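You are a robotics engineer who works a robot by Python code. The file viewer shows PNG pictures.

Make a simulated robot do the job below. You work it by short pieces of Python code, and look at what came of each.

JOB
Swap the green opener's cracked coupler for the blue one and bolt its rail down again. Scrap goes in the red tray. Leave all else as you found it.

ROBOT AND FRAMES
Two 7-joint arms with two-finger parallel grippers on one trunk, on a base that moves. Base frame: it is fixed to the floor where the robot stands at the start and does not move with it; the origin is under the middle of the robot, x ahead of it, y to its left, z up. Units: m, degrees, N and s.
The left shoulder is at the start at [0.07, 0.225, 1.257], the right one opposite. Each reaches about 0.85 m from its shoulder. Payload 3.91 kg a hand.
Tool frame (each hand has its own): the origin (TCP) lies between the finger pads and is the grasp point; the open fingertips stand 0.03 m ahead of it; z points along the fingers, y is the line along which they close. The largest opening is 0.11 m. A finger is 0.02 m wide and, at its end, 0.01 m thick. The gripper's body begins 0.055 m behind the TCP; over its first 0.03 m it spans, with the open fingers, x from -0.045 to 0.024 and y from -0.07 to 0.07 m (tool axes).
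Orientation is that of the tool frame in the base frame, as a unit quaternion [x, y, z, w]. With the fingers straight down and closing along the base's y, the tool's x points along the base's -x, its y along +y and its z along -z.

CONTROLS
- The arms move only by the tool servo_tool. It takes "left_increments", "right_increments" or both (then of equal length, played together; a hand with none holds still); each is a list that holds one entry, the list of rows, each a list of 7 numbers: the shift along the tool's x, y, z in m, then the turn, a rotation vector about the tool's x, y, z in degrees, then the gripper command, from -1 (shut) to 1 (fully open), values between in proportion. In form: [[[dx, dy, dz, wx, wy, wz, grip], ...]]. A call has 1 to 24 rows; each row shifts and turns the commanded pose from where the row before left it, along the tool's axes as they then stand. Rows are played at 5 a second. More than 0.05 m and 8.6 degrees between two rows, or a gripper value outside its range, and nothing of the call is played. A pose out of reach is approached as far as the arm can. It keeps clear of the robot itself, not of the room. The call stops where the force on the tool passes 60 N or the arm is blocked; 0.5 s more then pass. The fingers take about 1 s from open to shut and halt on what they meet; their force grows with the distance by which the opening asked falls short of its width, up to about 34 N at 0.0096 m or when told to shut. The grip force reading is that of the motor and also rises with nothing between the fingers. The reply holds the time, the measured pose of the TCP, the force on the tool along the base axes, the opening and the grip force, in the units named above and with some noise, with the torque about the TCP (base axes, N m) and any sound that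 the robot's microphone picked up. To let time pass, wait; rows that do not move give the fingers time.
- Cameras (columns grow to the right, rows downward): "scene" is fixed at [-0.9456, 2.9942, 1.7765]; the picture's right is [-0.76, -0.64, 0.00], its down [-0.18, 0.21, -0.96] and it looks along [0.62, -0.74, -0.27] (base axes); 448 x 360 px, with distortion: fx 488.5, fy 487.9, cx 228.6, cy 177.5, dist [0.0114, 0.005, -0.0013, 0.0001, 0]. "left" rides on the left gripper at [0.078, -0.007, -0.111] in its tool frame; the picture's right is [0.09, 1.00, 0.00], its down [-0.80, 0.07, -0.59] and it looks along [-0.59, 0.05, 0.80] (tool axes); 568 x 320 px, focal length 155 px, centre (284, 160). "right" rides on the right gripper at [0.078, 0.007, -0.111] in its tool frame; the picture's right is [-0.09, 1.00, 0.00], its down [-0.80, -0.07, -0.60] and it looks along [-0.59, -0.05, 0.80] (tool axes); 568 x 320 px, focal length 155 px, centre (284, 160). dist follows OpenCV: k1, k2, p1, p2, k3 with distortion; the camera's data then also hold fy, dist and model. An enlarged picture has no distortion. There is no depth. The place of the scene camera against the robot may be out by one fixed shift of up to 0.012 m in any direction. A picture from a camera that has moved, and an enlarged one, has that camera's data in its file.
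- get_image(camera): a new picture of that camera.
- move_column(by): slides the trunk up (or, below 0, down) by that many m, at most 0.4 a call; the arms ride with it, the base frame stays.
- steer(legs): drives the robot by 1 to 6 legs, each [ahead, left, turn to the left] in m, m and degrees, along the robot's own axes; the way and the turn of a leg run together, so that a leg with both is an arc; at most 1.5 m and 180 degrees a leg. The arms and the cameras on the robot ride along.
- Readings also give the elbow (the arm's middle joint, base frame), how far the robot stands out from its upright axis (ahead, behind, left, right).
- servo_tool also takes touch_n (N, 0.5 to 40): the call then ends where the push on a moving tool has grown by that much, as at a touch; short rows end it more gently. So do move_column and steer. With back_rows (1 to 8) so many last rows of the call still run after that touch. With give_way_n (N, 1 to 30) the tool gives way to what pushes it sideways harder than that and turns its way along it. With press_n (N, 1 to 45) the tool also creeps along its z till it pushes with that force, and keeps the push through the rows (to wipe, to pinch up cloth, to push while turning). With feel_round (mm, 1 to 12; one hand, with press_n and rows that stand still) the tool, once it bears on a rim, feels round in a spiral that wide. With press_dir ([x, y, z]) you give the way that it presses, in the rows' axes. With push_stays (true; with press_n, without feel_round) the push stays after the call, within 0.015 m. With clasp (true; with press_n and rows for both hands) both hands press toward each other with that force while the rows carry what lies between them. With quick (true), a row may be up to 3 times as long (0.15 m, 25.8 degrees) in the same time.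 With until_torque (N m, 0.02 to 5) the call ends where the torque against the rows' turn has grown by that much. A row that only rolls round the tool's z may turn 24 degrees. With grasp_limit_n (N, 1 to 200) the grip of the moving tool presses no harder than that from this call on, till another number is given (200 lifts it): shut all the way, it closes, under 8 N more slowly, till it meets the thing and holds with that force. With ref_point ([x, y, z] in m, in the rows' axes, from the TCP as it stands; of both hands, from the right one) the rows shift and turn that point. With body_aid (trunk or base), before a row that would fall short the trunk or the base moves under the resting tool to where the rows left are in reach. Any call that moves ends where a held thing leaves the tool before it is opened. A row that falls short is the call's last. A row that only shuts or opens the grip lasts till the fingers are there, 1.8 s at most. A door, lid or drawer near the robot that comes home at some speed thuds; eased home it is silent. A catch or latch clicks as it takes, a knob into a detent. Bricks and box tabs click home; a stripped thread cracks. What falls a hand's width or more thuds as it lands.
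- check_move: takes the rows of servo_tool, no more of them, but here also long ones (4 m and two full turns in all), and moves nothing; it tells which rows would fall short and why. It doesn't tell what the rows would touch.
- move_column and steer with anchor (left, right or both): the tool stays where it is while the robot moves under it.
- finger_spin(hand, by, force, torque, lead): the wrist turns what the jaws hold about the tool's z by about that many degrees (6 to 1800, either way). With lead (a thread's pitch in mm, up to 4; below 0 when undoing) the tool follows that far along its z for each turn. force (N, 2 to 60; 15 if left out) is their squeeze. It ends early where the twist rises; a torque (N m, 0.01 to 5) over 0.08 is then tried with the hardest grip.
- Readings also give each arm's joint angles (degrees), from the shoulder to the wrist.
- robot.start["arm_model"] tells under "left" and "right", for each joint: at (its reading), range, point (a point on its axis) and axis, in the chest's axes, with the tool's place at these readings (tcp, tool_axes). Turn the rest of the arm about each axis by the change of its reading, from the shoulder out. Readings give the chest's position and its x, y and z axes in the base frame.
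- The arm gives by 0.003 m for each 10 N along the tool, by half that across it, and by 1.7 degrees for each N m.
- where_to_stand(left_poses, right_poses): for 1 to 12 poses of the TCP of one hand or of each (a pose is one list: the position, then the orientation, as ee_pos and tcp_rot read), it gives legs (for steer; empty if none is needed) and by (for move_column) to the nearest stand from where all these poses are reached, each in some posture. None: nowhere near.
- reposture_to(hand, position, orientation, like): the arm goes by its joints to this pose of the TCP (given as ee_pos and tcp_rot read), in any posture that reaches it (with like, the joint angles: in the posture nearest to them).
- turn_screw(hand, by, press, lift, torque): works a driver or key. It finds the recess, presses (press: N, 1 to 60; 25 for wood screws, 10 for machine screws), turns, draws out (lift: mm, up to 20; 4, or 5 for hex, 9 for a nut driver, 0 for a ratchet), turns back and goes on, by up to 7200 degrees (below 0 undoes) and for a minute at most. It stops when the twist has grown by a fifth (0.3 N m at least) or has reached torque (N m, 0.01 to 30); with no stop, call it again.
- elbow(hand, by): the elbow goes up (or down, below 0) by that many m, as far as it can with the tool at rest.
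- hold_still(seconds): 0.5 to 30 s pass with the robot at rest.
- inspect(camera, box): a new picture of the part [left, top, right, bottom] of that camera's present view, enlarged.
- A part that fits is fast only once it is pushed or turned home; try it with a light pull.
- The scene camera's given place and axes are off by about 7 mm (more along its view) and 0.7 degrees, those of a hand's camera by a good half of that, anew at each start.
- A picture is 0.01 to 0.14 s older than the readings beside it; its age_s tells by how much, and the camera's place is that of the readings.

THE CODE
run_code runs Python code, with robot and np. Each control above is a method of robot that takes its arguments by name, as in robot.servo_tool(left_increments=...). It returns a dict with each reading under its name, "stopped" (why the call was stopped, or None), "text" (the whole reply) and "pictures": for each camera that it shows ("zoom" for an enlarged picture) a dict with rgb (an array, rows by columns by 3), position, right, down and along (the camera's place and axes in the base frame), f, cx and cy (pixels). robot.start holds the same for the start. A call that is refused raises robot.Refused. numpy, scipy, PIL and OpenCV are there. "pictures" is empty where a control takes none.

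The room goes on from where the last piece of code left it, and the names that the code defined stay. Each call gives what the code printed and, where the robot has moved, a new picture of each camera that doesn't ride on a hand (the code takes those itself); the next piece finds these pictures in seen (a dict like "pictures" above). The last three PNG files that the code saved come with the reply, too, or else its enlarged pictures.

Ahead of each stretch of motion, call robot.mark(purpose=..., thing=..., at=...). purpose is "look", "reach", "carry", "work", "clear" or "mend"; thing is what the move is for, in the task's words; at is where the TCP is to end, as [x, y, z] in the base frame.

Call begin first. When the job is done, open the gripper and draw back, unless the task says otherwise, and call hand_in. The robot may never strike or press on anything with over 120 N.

Request:
begin()

```text
The code runs in /workdir/runs/start0.
time: 0.0
left_ee_pos: [0.3627, 0.4962, 1.1674]
left_tcp_rot: [0.0, 1.0, -0.001, -0.002]
left_ft_force: [0.7, -0.7, 0.5]
left_moment: [0.0, 0.02, 0.03]
left_opening: 0.11
left_grip_force: 0.1
left_joint angles: [7.8, 126.3, -6.2, 102.9, -83.9, 35.5, 100.3]
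left_elbow: [0.0642, 0.4687, 1.433]
right_ee_pos: [0.4434, 0.0037, 1.1215]
right_tcp_rot: [0.0, 1.0, -0.001, -0.001]
right_ft_force: [0.5, 0.1, 0.4]
right_moment: [0.0, -0.06, 0.0]
right_opening: 0.1098
right_grip_force: 0.0
right_joint angles: [143.2, 4.0, -128.5, 102.0, -45.8, 45.4, -172.2]
right_elbow: [0.2593, -0.2305, 1.4903]
trunk travel left (down, up): [-0.752, 0.188]
robot x, y, heading: [0.003, -0.0014, 0.2]
stands out: [0.49, 0.265, 0.566, 0.297]
chest position: [0.0045, 0.0037, 1.2572]
chest axes: [[1.0, 0.0, -0.0032], [0.0, 1.0, -0.0021], [0.0032, 0.0021, 1.0]]
at 0 s; pictures: scene
```

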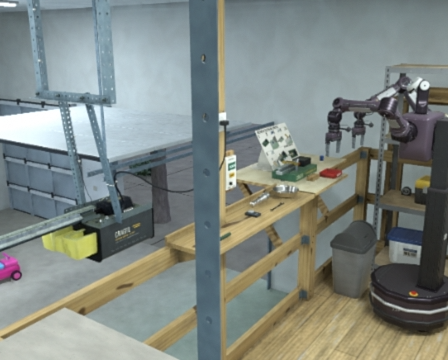

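```python
from PIL import Image
def save(p,name,s=1):
    im=Image.fromarray(np.asarray(p['rgb']).astype(np.uint8))
    if s!=1: im=im.resize((int(im.width*s),int(im.height*s)),Image.LANCZOS)
    im.save(name)
print(robot.start.keys())
print(robot.start['arm_model'])
r=robot.inspect(camera='scene',box=[230,110,360,215]); save(r['pictures']['zoom'],'z.png'); print(r['text'])
r=robot.get_image(camera='left'); save(r['pictures']['left'],'l.png',2);print(r['text'])
pl0=r['pictures']['left']
r=robot.get_image(camera='right'); save(r['pictures']['right'],'r.png',2)
pr0=r['pictures']['right']
print({k:v for k,v in pr0.items() if k!='rgb'})
```

```text
dict_keys(['stopped', 'text', 'time', 'left_ee_pos', 'left_tcp_rot', 'left_ft_force', 'left_moment', 'left_opening', 'left_grip_force', 'left_joint angles', 'left_elbow', 'right_ee_pos', 'right_tcp_rot', 'right_ft_force', 'right_moment', 'right_opening', 'right_grip_force', 'right_joint angles', 'right_elbow', 'trunk travel left (down, up)', 'robot x, y, heading', 'stands out', 'chest position', 'chest axes', 'pictures', 'arm_model'])
{'left': {'at': [7.78, 126.28, -6.23, 102.95, -83.91, 35.53, 100.34], 'range': [[-66.0, 170.0], [-23.0, 147.0], [-147.0, 147.0], [2.0, 144.0], [-84.0, 84.0], [-115.0, 115.0], [-172.0, 172.0]], 'point': [[0.066, 0.1524, 0.0007], [0.066, 0.2224, 0.0009], [0.0586, 0.2948, 0.0538], [0.0613, 0.4651, 0.1782], [0.3462, 0.4475, 0.1666], [0.3544, 0.4906, 0.1057], [0.3547, 0.4907, 0.0507]], 'axis': [[0.0, -1.0, -0.0021], [0.9903, -0.0003, 0.1386], [0.082, -0.8049, -0.5877], [0.0037, 0.5899, -0.8075], [-0.1434, -0.7988, -0.5842], [-0.9837, 0.1798, -0.0044], [-0.0051, -0.003, 1.0]], 'slides': [False, False, False, False, False, False, False], 'tcp': [0.3553, 0.4911, -0.0843], 'tool_axes': [[-1.0, 0.0004, -0.0051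], [0.0004, 1.0, 0.003], [0.0051, 0.003, -1.0]]}, 'right': {'at': [143.24, 3.96, -128.47, 101.95, -45.84, 45.4, -172.23], 'range': [[-66.0, 170.0], [-23.0, 147.0], [-147.0, 147.0], [2.0, 144.0], [-84.0, 84.0], [-115.0, 115.0], [-172.0, 172.0]], 'point': [[0.066, -0.1576, 0.0001], [0.066, -0.2276, -0.0001], [0.1195, -0.234, 0.072], [0.255, -0.2332, 0.2337], [0.382, -0.0092, 0.1099], [0.4352, -0.0018, 0.0576], [0.4355, -0.0016, 0.0026]], 'axis': [[0.0, -1.0, -0.0021], [0.803, 0.0012, -0.5959], [0.5945, -0.0707, 0.801], [-0.6032, 0.6195, 0.5024], [0.6918, 0.0928, 0.7161], [-0.1354, 0.9908, 0.0024], [0.0054, 0.0032, -1.0]], 'slides': [False, False, False, False, False, False, False], 'tcp': [0.4362, -0.0012, -0.1324], 'tool_axes': [[-1.0, -0.0002, -0.0054], [-0.0002, 1.0, 0.0032], [0.0054, 0.0032, -1.0]]}}
3.41 times; it has an f, cx and cy of its own
taken
{'position': array([0.3644, 0.0102, 1.2324]), 'right': array([8.810e-02, 9.961e-01, 1.000e-04]), 'down': array([ 0.8008, -0.0709,  0.5948]), 'along': array([ 0.5925, -0.0523, -0.8039]), 'f': 154.9, 'cx': 284.0, 'cy': 160.0, 'age_s': 0.023}
at 0 s; pictures: z.png, l.png, r.png
```

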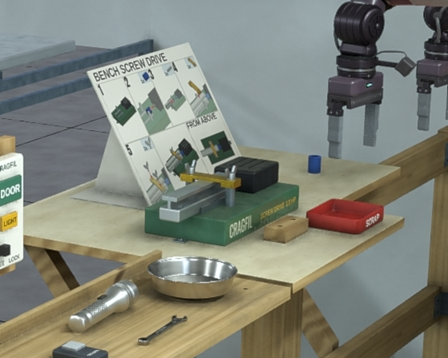

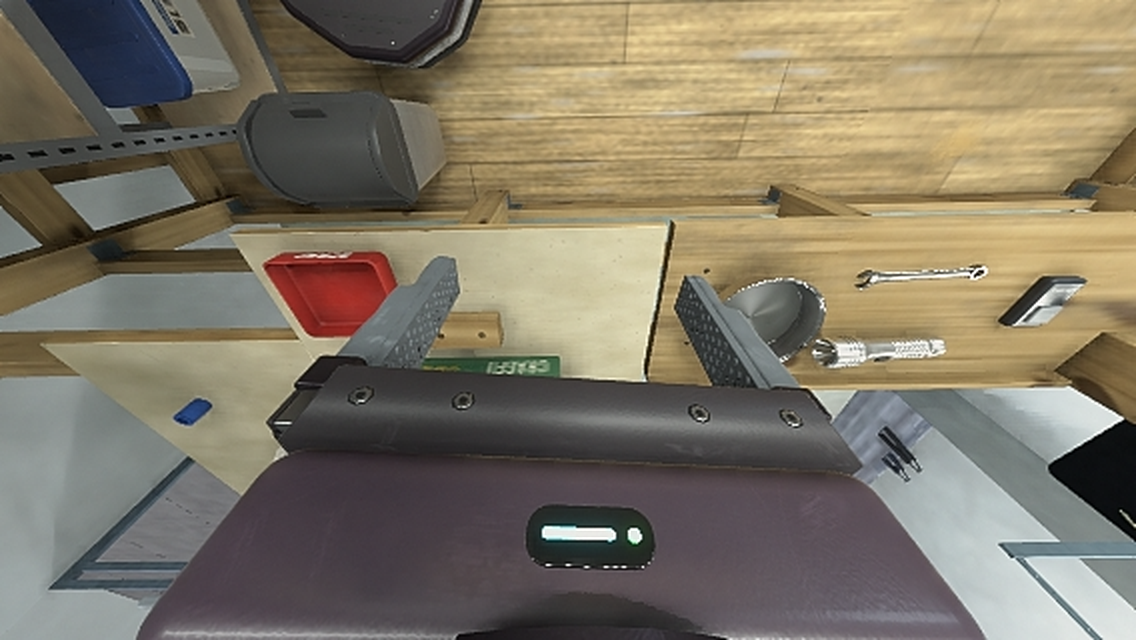

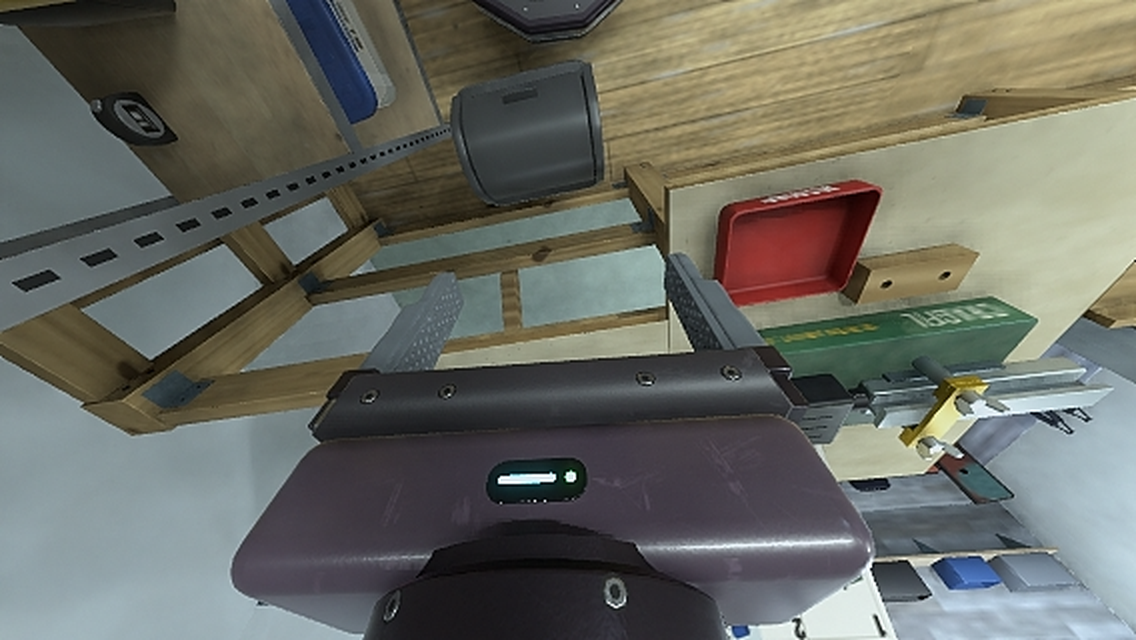

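```python
r=robot.inspect(camera='scene',box=[252,118,308,174]); save(r['pictures']['zoom'],'z.png',2.5); print(r['text'])
r=robot.inspect(camera='scene',box=[268,145,328,190]); save(r['pictures']['zoom'],'z2.png',2.5); print(r['text'])
r=robot.inspect(camera='right',box=[390,140,568,250]); save(r['pictures']['zoom'],'z3.png',2); print(r['text'])
```

```text
6.39 times; it has an f, cx and cy of its own
7.46 times; it has an f, cx and cy of its own
2.91 times; it has an f, cx and cy of its own
at 0 s; pictures: z.png, z2.png, z3.png
```

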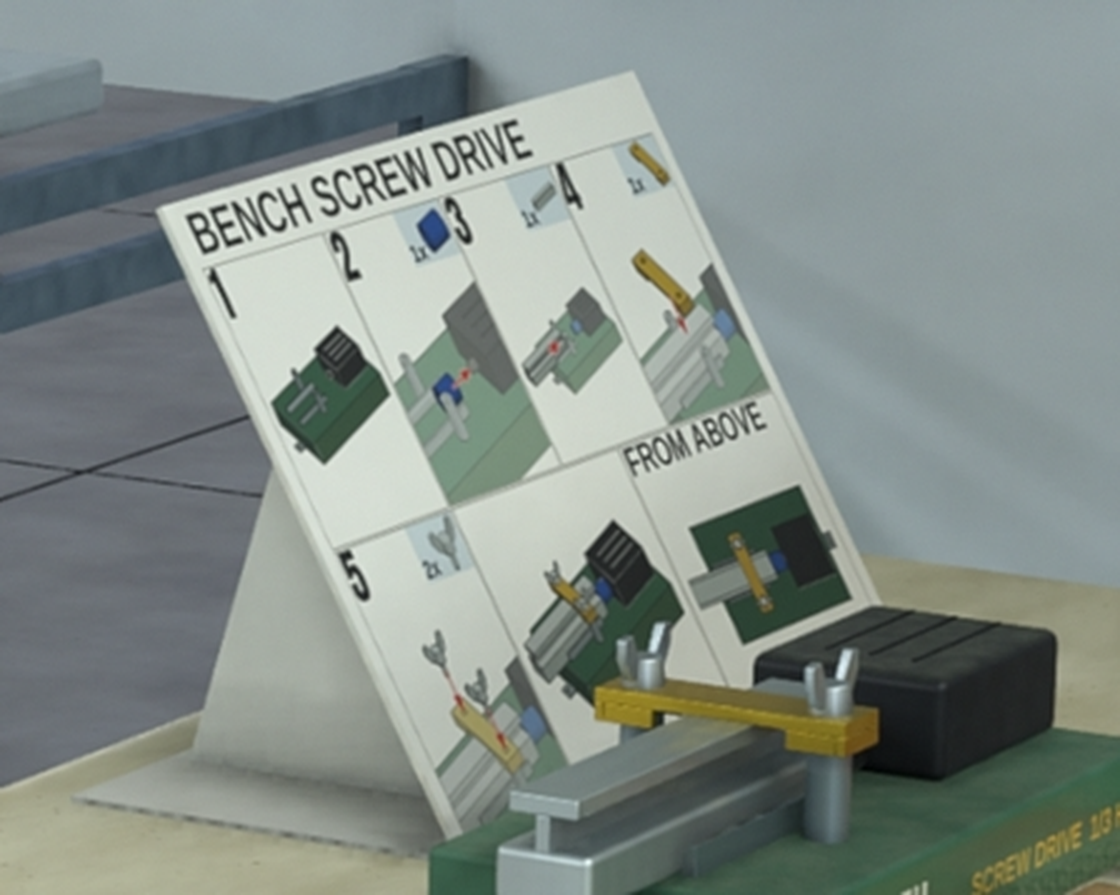

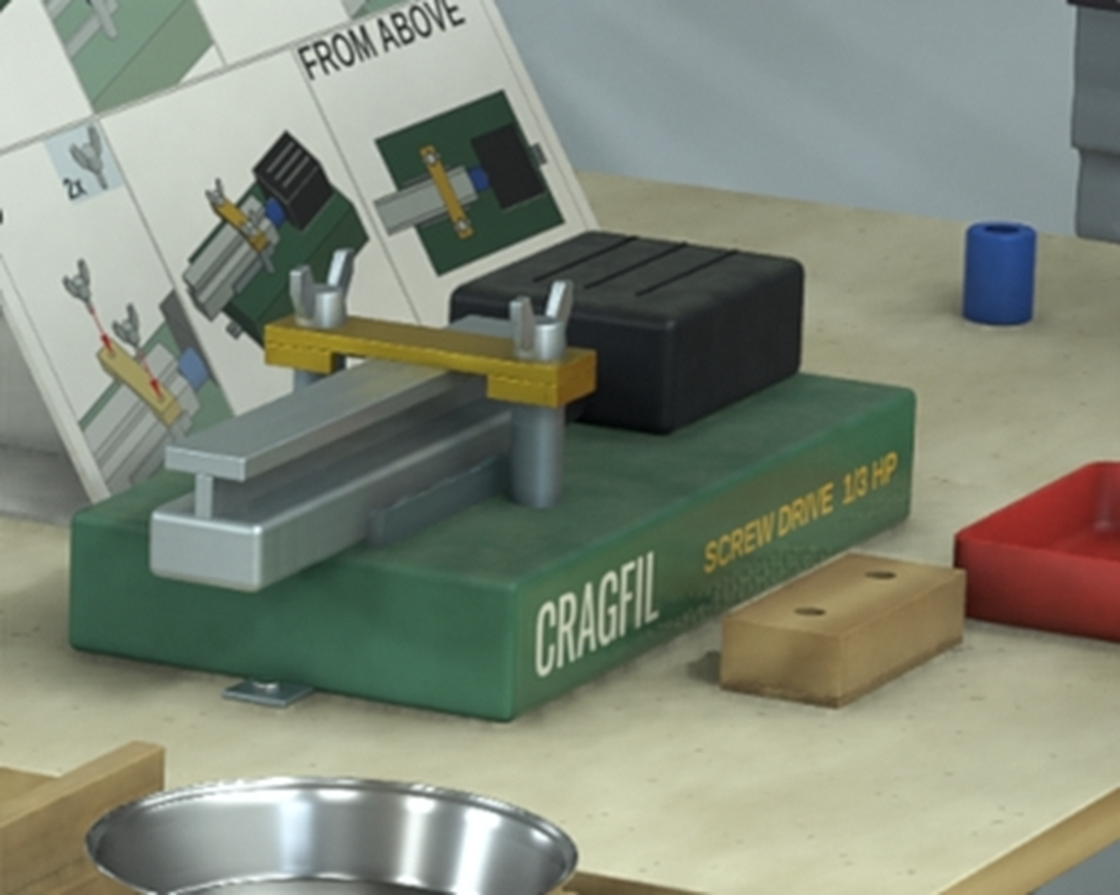

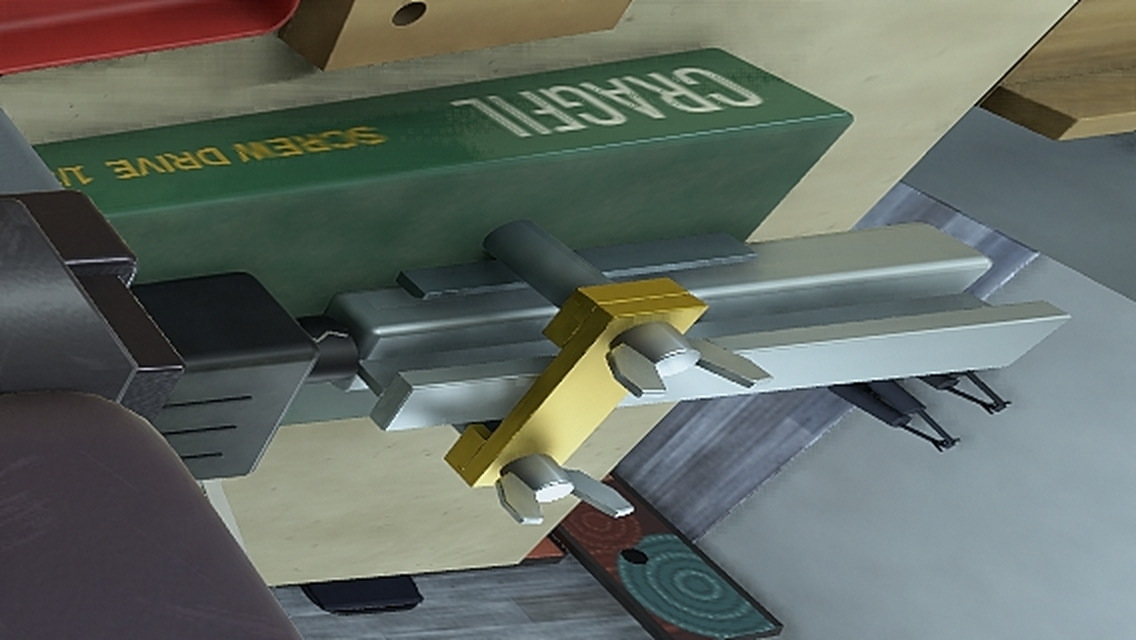

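```python
r=robot.inspect(camera='scene',box=[260,122,292,150]); save(r['pictures']['zoom'],'z.png',2.5); print(r['text'])
r=robot.inspect(camera='scene',box=[266,141,298,169]); save(r['pictures']['zoom'],'z2.png',2.5); print(r['text'])
r=robot.inspect(camera='right',box=[415,175,510,235]); save(r['pictures']['zoom'],'z3.png',2); print(r['text'])
print({k:v for k,v in r['pictures']['zoom'].items() if k!='rgb'})
print({k:v for k,v in robot.start['pictures']['scene'].items() if k!='rgb'})
```

```text
12.77 times; it has an f, cx and cy of its own
12.81 times; it has an f, cx and cy of its own
5.33 times; it has an f, cx and cy of its own
{'position': array([0.3644, 0.0102, 1.2324]), 'right': array([8.810e-02, 9.961e-01, 1.000e-04]), 'down': array([ 0.8008, -0.0709,  0.5948]), 'along': array([ 0.5925, -0.0523, -0.8039]), 'f': 826.2, 'cx': -668.0, 'cy': -80.0, 'age_s': 0.023}
{'position': array([-0.9456,  2.9942,  1.7765]), 'right': array([-0.7644, -0.6448,  0.    ]), 'down': array([-0.1767,  0.2094, -0.9617]), 'along': array([ 0.6201, -0.7351, -0.274 ]), 'f': 488.5, 'cx': 228.6, 'cy': 177.5, 'fy': 487.9, 'dist': array([ 0.0114,  0.005 , -0.0013,  0.0001,  0.    ]), 'model': 'radial', 'age_s': 0.073}
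at 0 s; pictures: z.png, z2.png, z3.png
```

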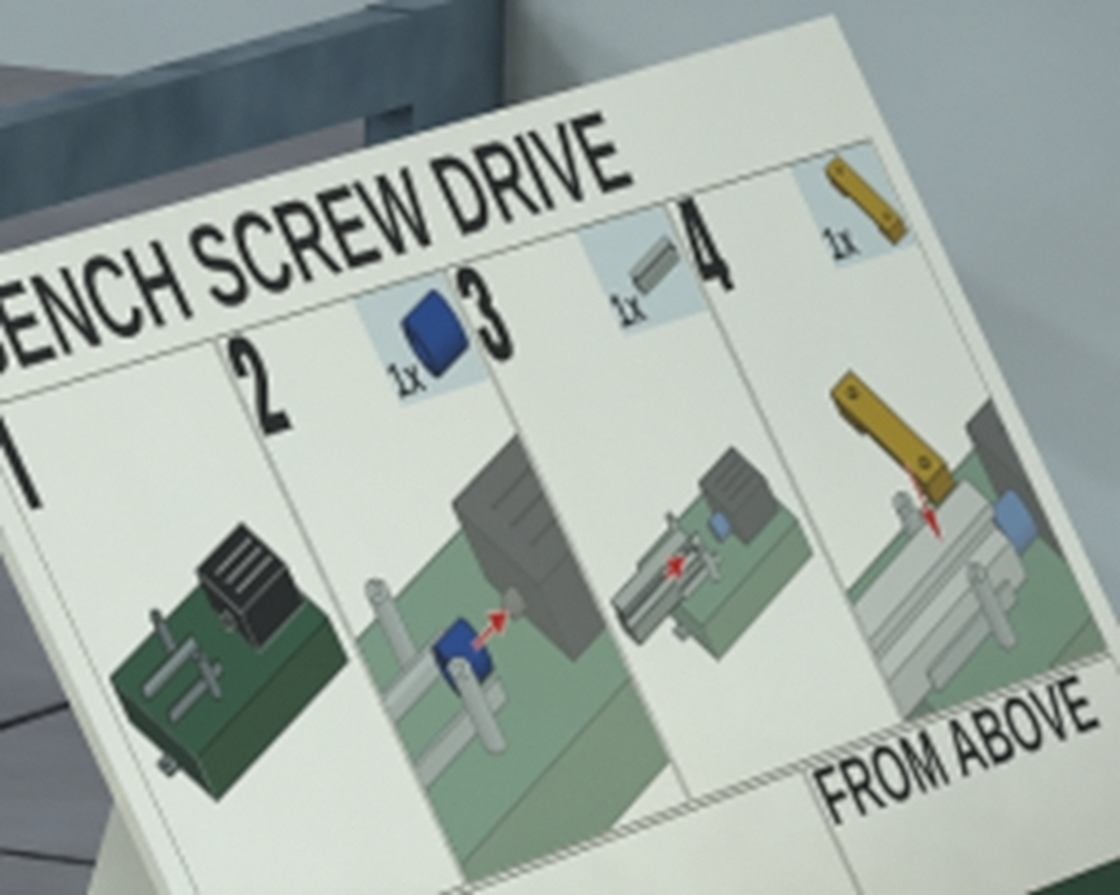

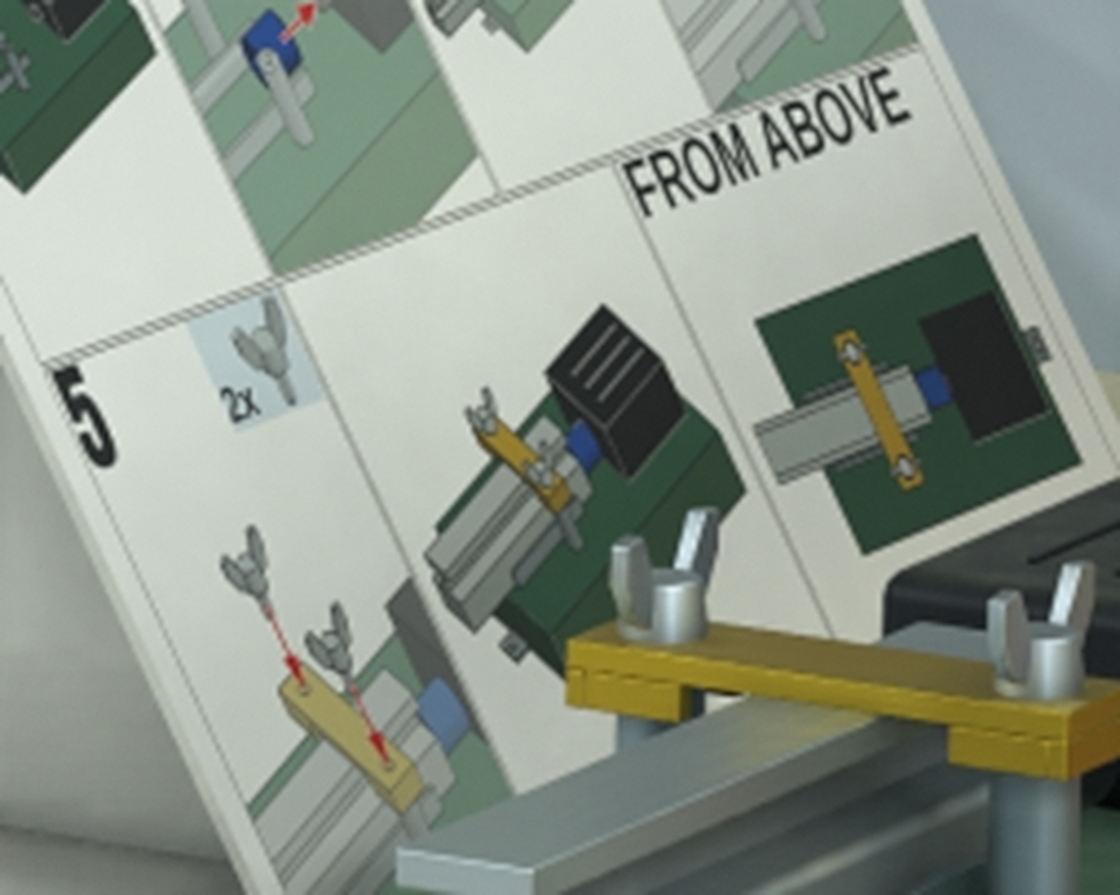

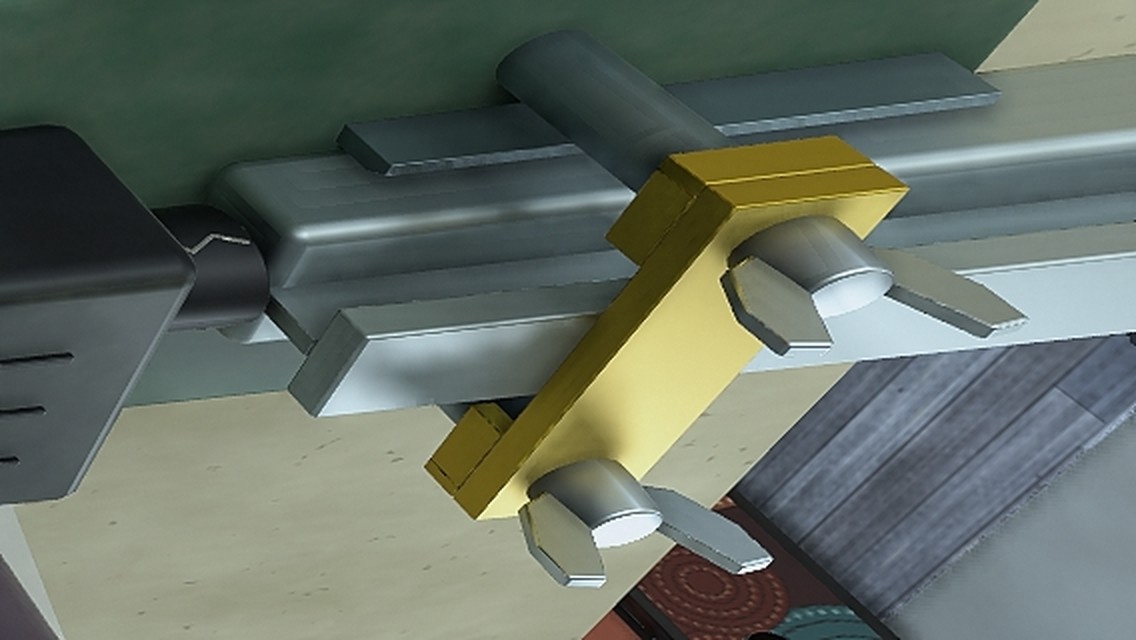

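```python
from scipy.spatial.transform import Rotation as R
np.set_printoptions(precision=4,suppress=True)
def ray(p,u,v,s=1):
    u=(u+0.0)/s; v=(v+0.0)/s
    d=np.array(p['along'])+np.array(p['right'])*(u-p['cx'])/p['f']+np.array(p['down'])*(v-p['cy'])/p.get('fy',p['f'])
    return np.array(p['position']),d/np.linalg.norm(d)
def tri(*rays):
    A=np.zeros((3,3));b=np.zeros(3)
    for o,d in rays:
        M=np.eye(3)-np.outer(d,d);A+=M;b+=M@o
    x=np.linalg.solve(A,b)
    return x,[round(float(np.linalg.norm(np.cross(x-o,d))),4) for o,d in rays]
def onz(rr,z):
    o,d=rr; return o+d*(z-o[2])/d[2]
def proj(p,x,s=1):
    v=np.array(x)-np.array(p['position']); z=v@np.array(p['along'])
    return np.array([(p['cx']+p['f']*(v@np.array(p['right']))/z)*s,(p['cy']+p.get('fy',p['f'])*(v@np.array(p['down']))/z)*s])
def zoom(cam,box,name=None,s=2):
    p=robot.inspect(camera=cam,box=[int(round(b)) for b in box])['pictures']['zoom']
    if name: save(p,name,s)
    return p
sA=zoom('scene',[268,145,328,190]); rA=zoom('right',[415,175,510,235]); rB=zoom('right',[390,140,568,250])
print(sA['rgb'].shape,{k:v for k,v in sA.items() if k!='rgb'})
print('near hub',tri(ray(sA,541,322,2.5),ray(rA,851,289,2)))
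print('far hub',tri(ray(sA,322,290,2.5),ray(rA,626,526,2)))
print('green corner top near-left',tri(ray(sA,514,582,2.5),ray(rB,853,116,2)))
print('green corner bot near-left',tri(ray(sA,510,720,2.5),ray(rB,718,47,2),ray(pl0,559,357,2)))
print('hole left',tri(ray(sA,810,611,2.5),ray(pr0,945,274,2),ray(pl0,481,336,2)))
print('hole left',tri(ray(pr0,945,274,2),ray(pl0,481,336,2)))
print('hole right',tri(ray(sA,880,575,2.5),ray(pr0,886,284,2),ray(pl0,441,336,2)))
print('hole right',tri(ray(pr0,886,284,2),ray(pl0,441,336,2)))
print('blue',tri(ray(sA,999,275,2.5),ray(pl0,193,412,2)))
print('rail top end near',tri(ray(sA,246,461,2.5),ray(rB,1070,317,2)))
lA=zoom('left',[60,170,150,230],'z.png'); lB=zoom('left',[120,110,300,200],'z2.png')
sB=zoom('scene',[200,90,448,340],'z3.png',2.5)
```

```text
(358, 448, 3) {'position': array([-0.9456,  2.9942,  1.7765]), 'right': array([-0.7644, -0.6448,  0.    ]), 'down': array([-0.1767,  0.2094, -0.9617]), 'along': array([ 0.6201, -0.7351, -0.274 ]), 'f': 3646.6, 'cx': -294.0, 'cy': 253.7, 'age_s': 0.073}
near hub (array([0.6638, 0.4118, 1.0272]), [0.0019, 0.0019])
far hub (array([0.7479, 0.4196, 1.0268]), [0.0016, 0.0016])
green corner top near-left (array([0.6115, 0.5041, 0.9634]), [0.0032, 0.0032])
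green corner bot near-left (array([0.6139, 0.5044, 0.9191]), [0.0012, 0.0074, 0.0086])
hole left (array([0.5627, 0.3953, 0.9427]), [0.0021, 0.0082, 0.0079])
hole left (array([0.5604, 0.3938, 0.9455]), [0.0078, 0.0078])
hole right (array([0.569 , 0.3395, 0.9422]), [0.0017, 0.0071, 0.0071])
hole right (array([0.5673, 0.3385, 0.9444]), [0.0069, 0.0069])
blue (array([ 0.8044, -0.1433,  0.9248]), [0.006, 0.006])
rail top end near (array([0.6743, 0.5731, 1.0095]), [0.0015, 0.0015])
at 0 s; pictures: z.png, z2.png, z3.png
```

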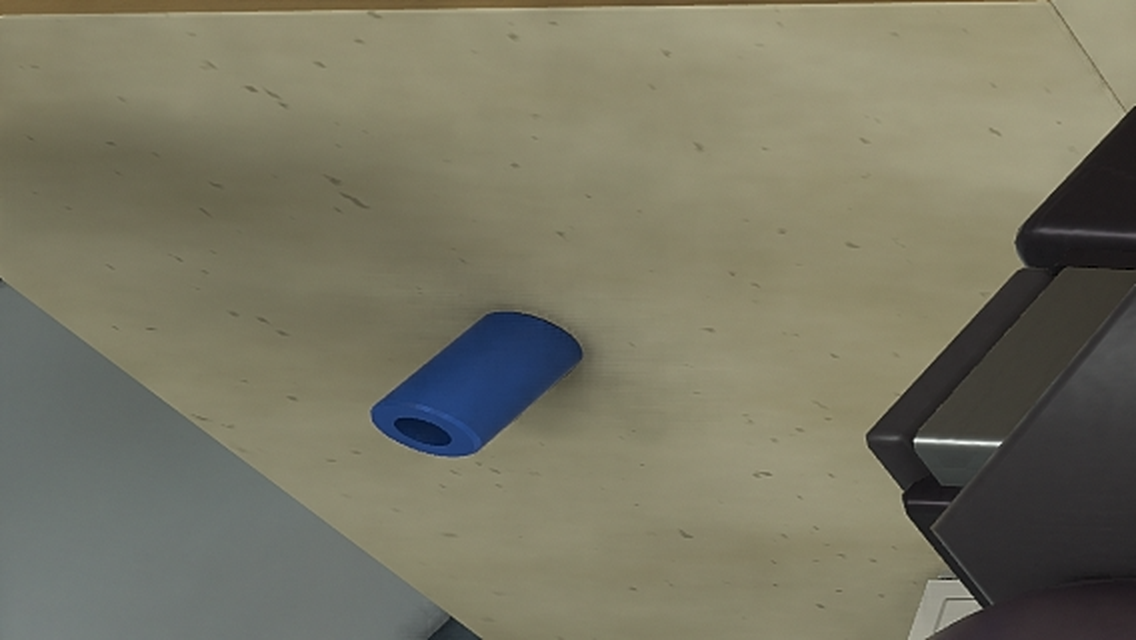

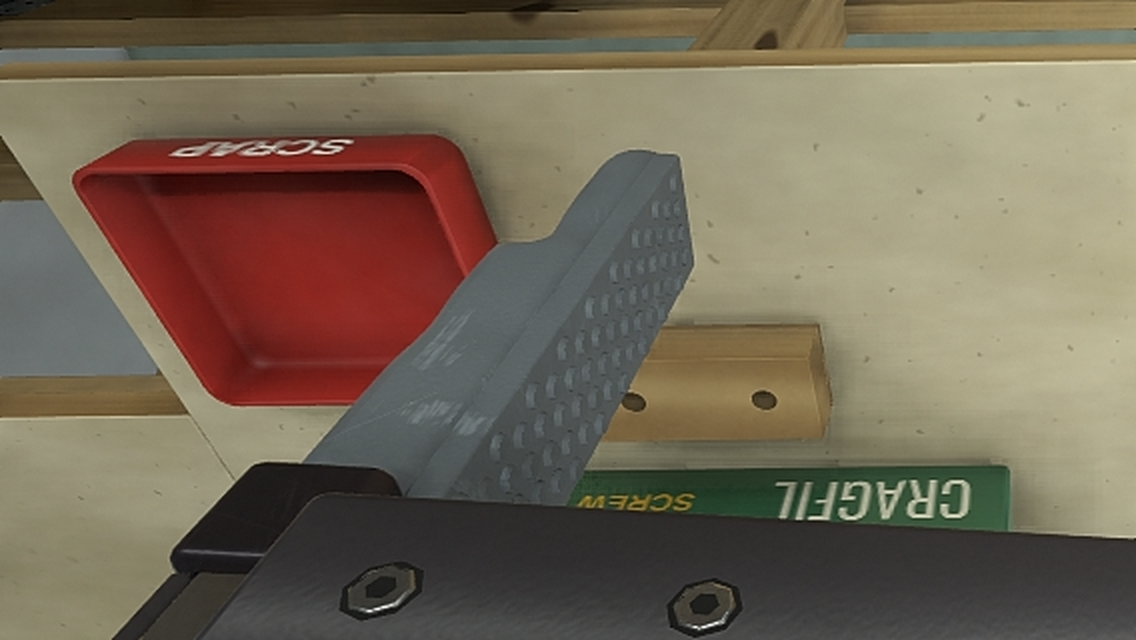

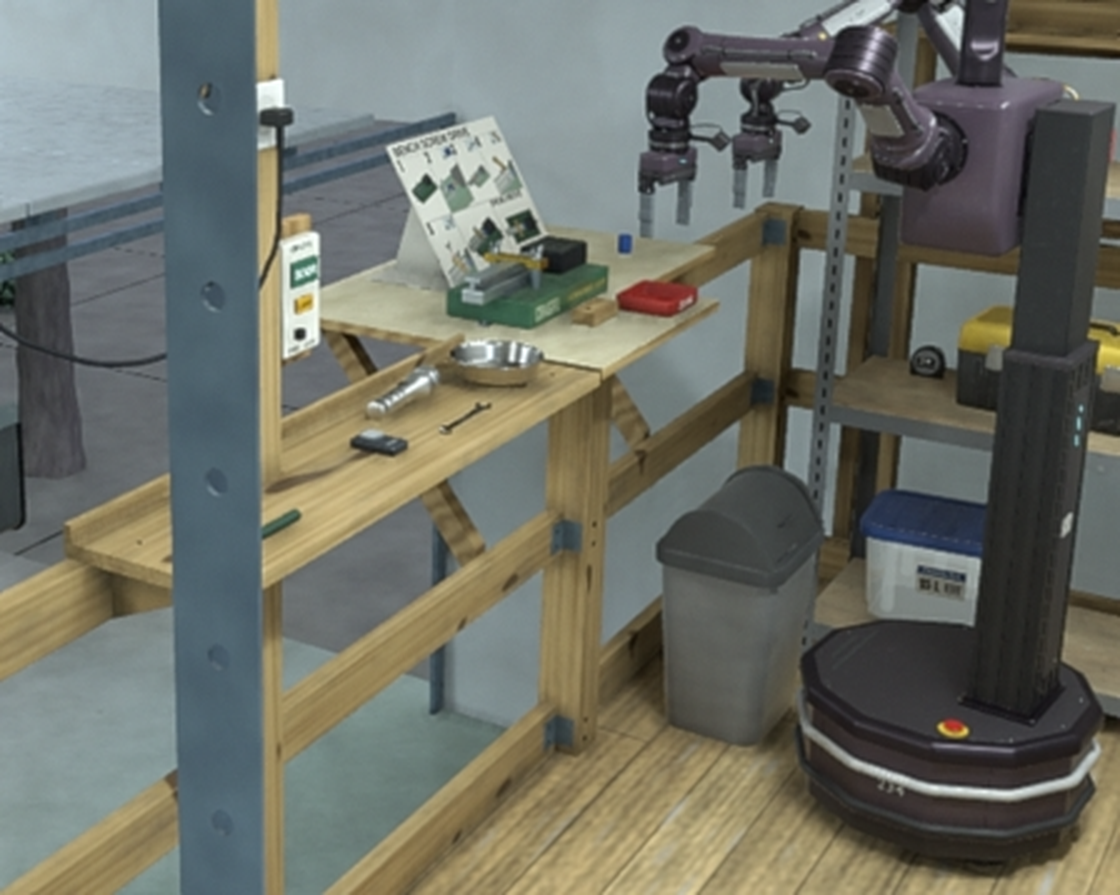

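```python
print('bin bottom L',onz(ray(pl0,443,165,2),0),onz(ray(pl0,436,105,2),0))
print('bin bottom scene',onz(ray(sB,745,742,2.5),0),onz(ray(sB,667,722,2.5),0),onz(ray(sB,795,700,2.5),0))
print('bin top corner', tri(ray(sB,770,572,2.5),ray(pl0,383,93,2),ray(pr0,588,62,2)), tri(ray(sB,658,548,2.5),ray(pl0,413,200,2),ray(pr0,602,180,2)))
print('post base',onz(ray(sB,580,752,2.5),0),onz(ray(sB,597,742,2.5),0))
print('rail bottom L',onz(ray(pl0,600,208,2),0),onz(ray(pl0,1000,203,2),0))
print('table edge',[onz(ray(pl0,u,v,2),0.915) for u,v in [(231,233),(668,222),(646,380),(44,345),(300,340)]])
print('table edge R',[onz(ray(pr0,u,v,2),0.915) for u,v in [(668,188),(1130,100),(668,320),(420,345)]])
print('tray',[onz(ray(pr0,u,v,2),0.95) for u,v in [(722,208),(882,188),(843,290),(725,303)]])
print('tray L',[onz(ray(lB,u,v,2),0.95) for u,v in [(74,175),(420,167),(215,405)]])
print('base edge',onz(ray(pl0,410,66,2),0.2),onz(ray(pr0,545,40,2),0.2))
print('blue top',tri(ray(sA,1000,230,2.5),ray(lA,424,431,2)), 'blue bot',tri(ray(sA,998,317,2.5),ray(lA,533,340,2)))
print('card', onz(ray(sA,100,500,2.5),0.93))
def quat(z,x):
    z=np.array(z,float);z/=np.linalg.norm(z);x=np.array(x,float);x=x-z*(x@z);x/=np.linalg.norm(x)
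    return R.from_matrix(np.c_[x,np.cross(z,x),z]).as_quat()
# right camera features
for n,(a,b) in {'motor top corner':((674,322),(190,265)),'rail top end near':((510,320),(368,340)),'bar top corner +y near':((561,366),(909,189)),'bar top corner -y near':((596,351),(733,208)),'wing near +y':((521,301),(1008,328)),'wing near -y':((563,283),(808,348)),'wing far +y':((299,269),(755,566)),'wing far -y':((345,252),(586,582))}.items():
    print(n,tri(ray(sA,*a,2.5),ray(rA,*b,2)))
```

```text
bin bottom L [0.5489 0.0432 0.    ] [0.363  0.0474 0.    ]
bin bottom scene [0.3749 0.0289 0.    ] [0.5327 0.0575 0.    ] [ 0.3733 -0.1974  0.    ]
bin top corner (array([0.3277, 0.0615, 0.3905]), [0.0089, 0.0023, 0.0094]) (array([0.5622, 0.0813, 0.3829]), [0.0021, 0.0057, 0.0073])
post base [0.606  0.2744 0.    ] [0.6003 0.2191 0.    ]
rail bottom L [0.6541 0.6531 0.    ] [0.4938 2.2514 0.    ]
table edge [array([0.46  , 0.0954, 0.915 ]), array([0.4005, 0.6191, 0.915 ]), array([0.67  , 0.6574, 0.915 ]), array([ 0.6739, -0.2934,  0.915 ]), array([0.6287, 0.1069, 0.915 ])]
table edge R [array([0.4484, 0.1001, 0.915 ]), array([0.4119, 0.4775, 0.915 ]), array([0.6096, 0.1165, 0.915 ]), array([ 0.6226, -0.214 ,  0.915 ])]
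tray [array([0.4605, 0.14  , 0.95  ]), array([0.4554, 0.274 , 0.95  ]), array([0.5589, 0.2852, 0.95  ]), array([0.5647, 0.1643, 0.95  ])]
tray L [array([0.4793, 0.1502, 0.95  ]), array([0.4648, 0.2785, 0.95  ]), array([0.5892, 0.1572, 0.95  ])]
base edge [0.2691 0.0609 0.2   ] [ 0.2583 -0.0376  0.2   ]
blue top (array([ 0.8039, -0.1418,  0.9436]), [0.0059, 0.0059]) blue bot (array([ 0.8012, -0.1383,  0.9088]), [0.0059, 0.0059])
card [0.855  0.3969 0.93  ]
motor top corner (array([0.674 , 0.3082, 1.0058]), [0.002, 0.002])
rail top end near (array([0.7066, 0.3603, 1.0081]), [0.0053, 0.0053])
bar top corner +y near (array([0.6482, 0.4229, 1.0165]), [0.0019, 0.0019])
bar top corner -y near (array([0.6523, 0.3942, 1.0155]), [0.0019, 0.0019])
wing near +y (array([0.6623, 0.4277, 1.0381]), [0.0015, 0.0015])
wing near -y (array([0.6662, 0.3951, 1.0376]), [0.0016, 0.0016])
wing far +y (array([0.7469, 0.436 , 1.0375]), [0.0015, 0.0015])
wing far -y (array([0.7502, 0.4028, 1.0373]), [0.0011, 0.0011])
at 0 s; pictures: none, as the robot has not moved
```

```python
robot.mark(purpose='reach',thing="the green opener's wing bolts",at=[0.63,0.44,1.12])
S=robot.steer(legs=[[0.035,0.25,0],[0.16,0.135,5.5]])
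print(S['text'])
def img(cam,name=None,s=2):
    p=robot.get_image(camera=cam)['pictures'][cam]
    if name: save(p,name,s)
    return p
pr1=img('right','r.png'); pl1=img('left','l.png')
```

```text
time: 4.0
left_ee_pos: [0.504, 0.9216, 1.1673]
left_tcp_rot: [-0.047, 0.999, -0.001, -0.002]
left_ft_force: [0.4, -0.5, 0.6]
left_moment: [0.01, 0.04, 0.0]
left_opening: 0.11
left_grip_force: 0.0
left_joint angles: [7.8, 126.3, -6.2, 103.0, -84.0, 35.6, 100.3]
left_elbow: [0.2122, 0.8637, 1.4352]
right_ee_pos: [0.6315, 0.439, 1.1198]
right_tcp_rot: [-0.048, 0.999, -0.002, -0.002]
right_ft_force: [-0.3, -0.5, -0.2]
right_moment: [0.0, 0.0, 0.0]
right_opening: 0.1098
right_grip_force: 0.0
right_joint angles: [143.2, 3.9, -128.5, 102.0, -45.9, 45.4, -172.2]
right_elbow: [0.4738, 0.187, 1.4889]
trunk travel left (down, up): [-0.752, 0.188]
robot x, y, heading: [0.1911, 0.3921, 5.5]
stands out: [0.49, 0.265, 0.567, 0.296]
chest position: [0.1954, 0.3971, 1.2535]
chest axes: [[0.9954, 0.0953, -0.004], [-0.0953, 0.9954, -0.0026], [0.0037, 0.003, 1.0]]
at 4 s; pictures: scene, r.png, l.png
```

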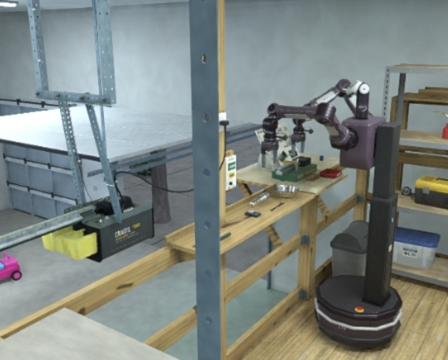

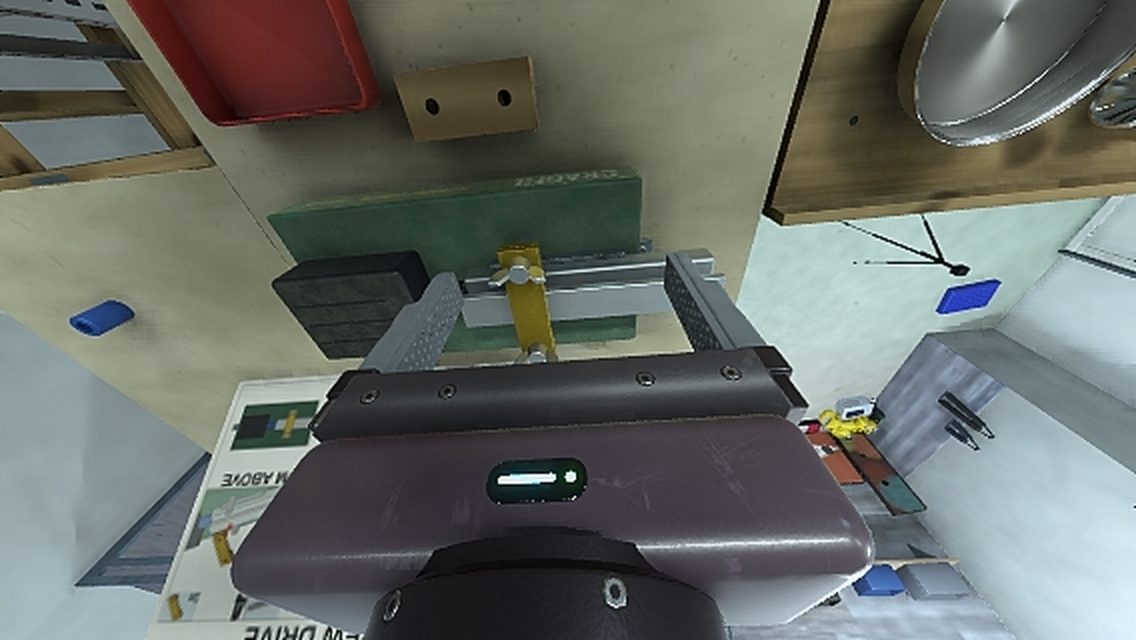

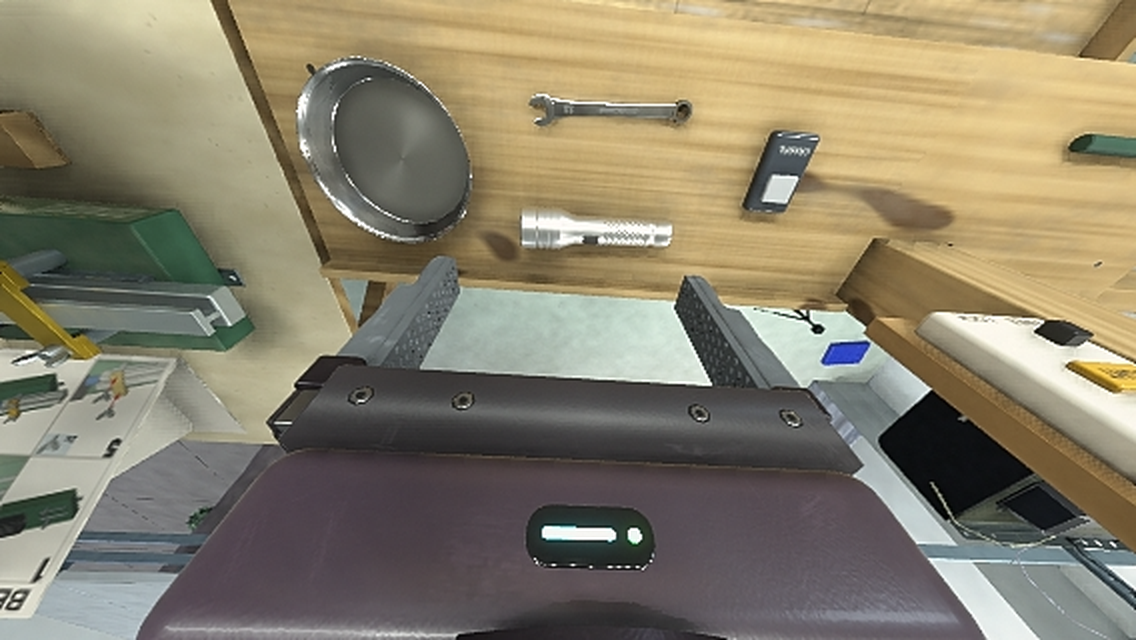

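```python
S1=S
r1a=zoom('right',[210,115,330,183],'z.png'); r1b=zoom('right',[185,20,285,76],'z2.png'); r1c=zoom('right',[10,135,100,186],'z3.png')
```

```text
at 4 s; pictures: z.png, z2.png, z3.png
```

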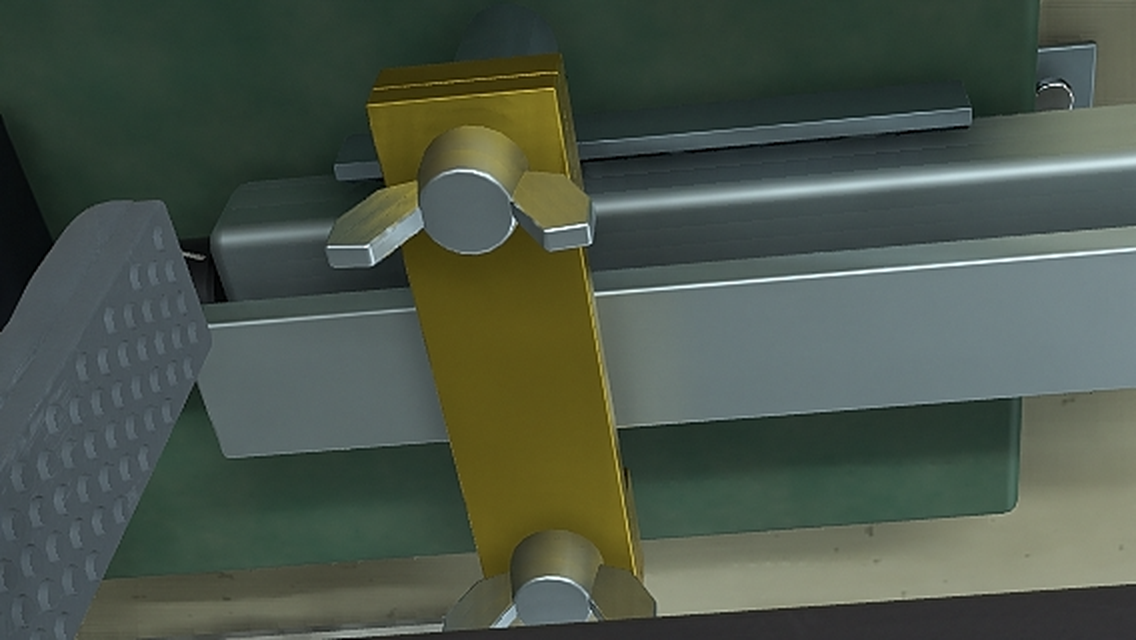

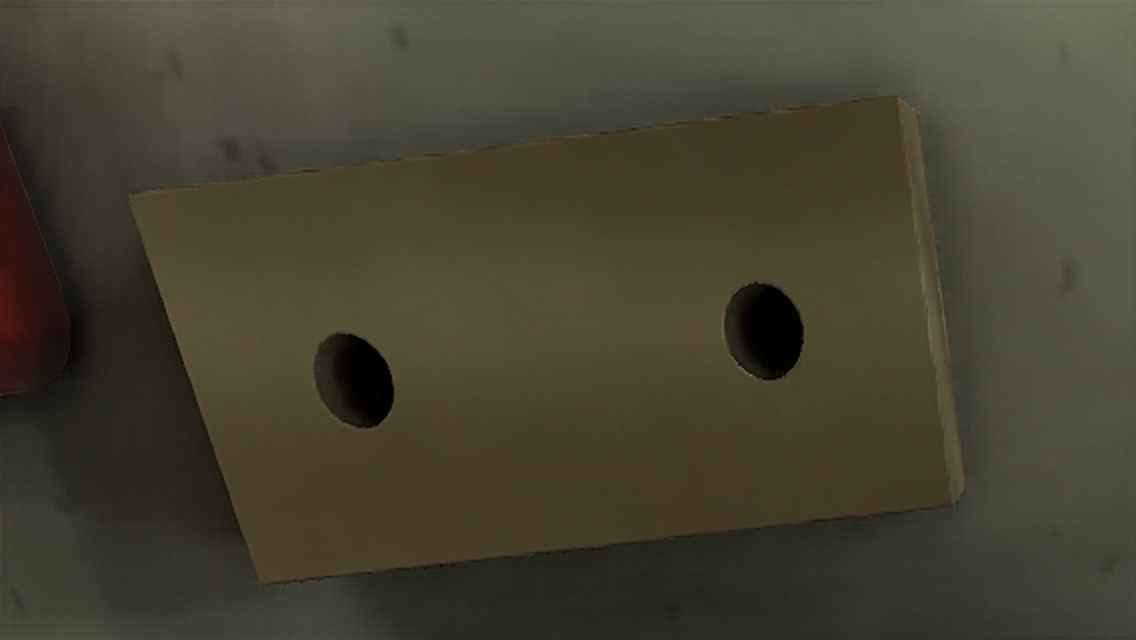

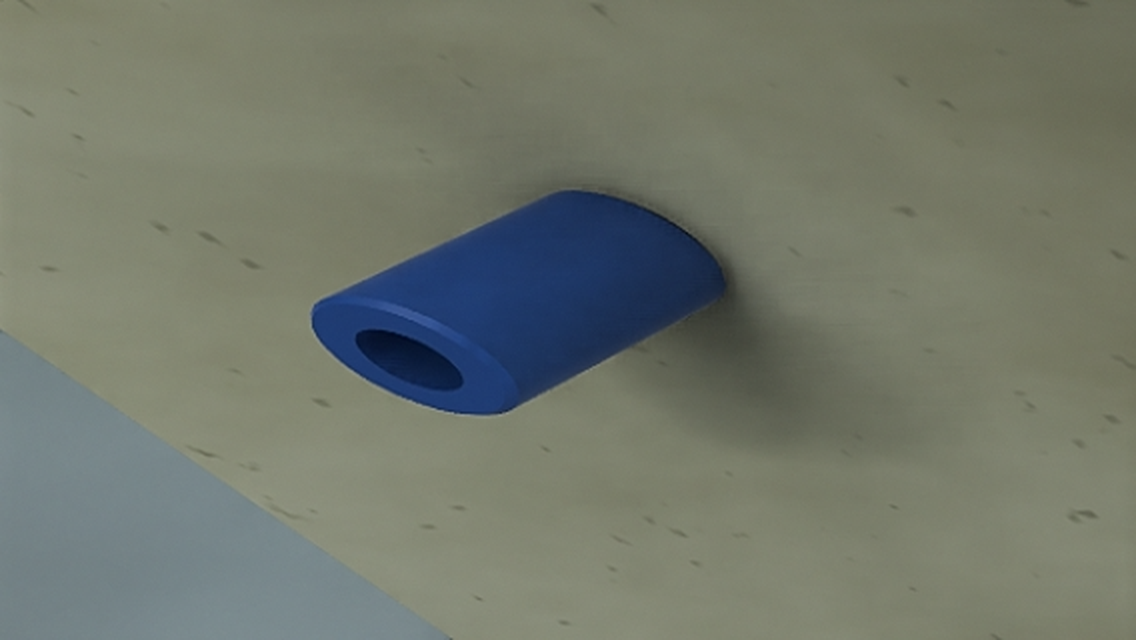

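```python
for n,(a,b) in {'near hub':((467,211),(851,289)),'far hub':((552,603),(626,526)),'bar +y near':((555,88),(909,189)),'bar -y near':((367,104),(733,208)),'wing +y':((566,238),(1008,328)),'wing -y':((349,257),(808,348)),'rail top far corner':((227,458),(318,416))}.items():
    print(n,tri(ray(r1a,*a,2),ray(rA,*b,2)))
print('holeL',tri(ray(r1b,764,331,2),ray(pr0,945,274,2)),'holeR',tri(ray(r1b,354,380,2),ray(rB,409,14,2)))
print('blue top',tri(ray(r1c,409,360,2),ray(sA,1000,230,2.5)),onz(ray(r1c,409,360,2),0.947))
print('rail top edge',[onz(ray(r1a,u,v,2),1.008) for u,v in [(210,325),(1130,252),(227,458),(1130,388)]])
print('hub dia',onz(ray(r1a,419,212,2),1.027),onz(ray(r1a,516,210,2),1.027))
print('wing span',onz(ray(r1a,327,245,2),1.033),onz(ray(r1a,596,222,2),1.033))
print('hole dia',onz(ray(r1b,724,331,2),0.942),onz(ray(r1b,804,331,2),0.942))

AM=robot.start['arm_model']
def fk(hand,q,st=None):
    st=st or S
    m=AM[hand]; T=np.eye(4); pts=[]
    for i in range(7):
        a=np.array(m['axis'][i]);a/=np.linalg.norm(a);p=np.array(m['point'][i])
        pts.append((T@np.r_[p,1])[:3])
        Rm=R.from_rotvec(a*np.radians(q[i]-m['at'][i])).as_matrix()
        Ti=np.eye(4);Ti[:3,:3]=Rm;Ti[:3,3]=p-Rm@p;T=T@Ti
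    C=np.array(st['chest axes']).T;c=np.array(st['chest position'])
    return C@(T@np.r_[m['tcp'],1])[:3]+c, C@T[:3,:3]@np.array(m['tool_axes']).T,[C@p+c for p in pts]
print(fk('right',S['right_joint angles'])[:2])
def pose(hand,st=None):
    st=st or S
    return np.array(st[hand+'_ee_pos'],float),R.from_quat(st[hand+'_tcp_rot'])
print(S['right_ee_pos'],S['right_tcp_rot'])
```

```text
near hub (array([0.659 , 0.4045, 1.0298]), [0.0014, 0.0014])
far hub (array([0.7419, 0.4129, 1.0293]), [0.001, 0.001])
bar +y near (array([0.6445, 0.4175, 1.0178]), [0.0009, 0.0009])
bar -y near (array([0.6476, 0.3881, 1.0175]), [0.0008, 0.0008])
wing +y (array([0.6578, 0.4205, 1.0404]), [0.0012, 0.0012])
wing -y (array([0.6613, 0.3881, 1.0403]), [0.0013, 0.0013])
rail top far corner (array([0.7214, 0.3512, 1.0119]), [0.0012, 0.0012])
holeL (array([0.5556, 0.3913, 0.9415]), [0.0019, 0.0019]) holeR (array([0.5622, 0.3353, 0.9427]), [0.001, 0.001])
blue top (array([ 0.7754, -0.1066,  0.9518]), [0.0043, 0.0043]) [ 0.7778 -0.1224  0.947 ]
rail top edge [array([0.6956, 0.3515, 1.008 ]), array([0.6791, 0.5144, 1.008 ]), array([0.7259, 0.349 , 1.008 ]), array([0.7078, 0.5196, 1.008 ])]
hub dia [0.6622 0.3958 1.027 ] [0.6617 0.411  1.027 ]
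wing span [0.6648 0.3823 1.033 ] [0.6605 0.4239 1.033 ]
hole dia [0.5574 0.3853 0.942 ] [0.5573 0.396  0.942 ]
(array([0.6288, 0.4366, 1.1186]), array([[-0.9955, -0.0949,  0.0004],
       [-0.0949,  0.9954, -0.0018],
       [-0.0002, -0.0018, -1.    ]]))
[0.6315, 0.439, 1.1198] [-0.048, 0.999, -0.002, -0.002]
at 4 s; pictures: none, as the robot has not moved
```

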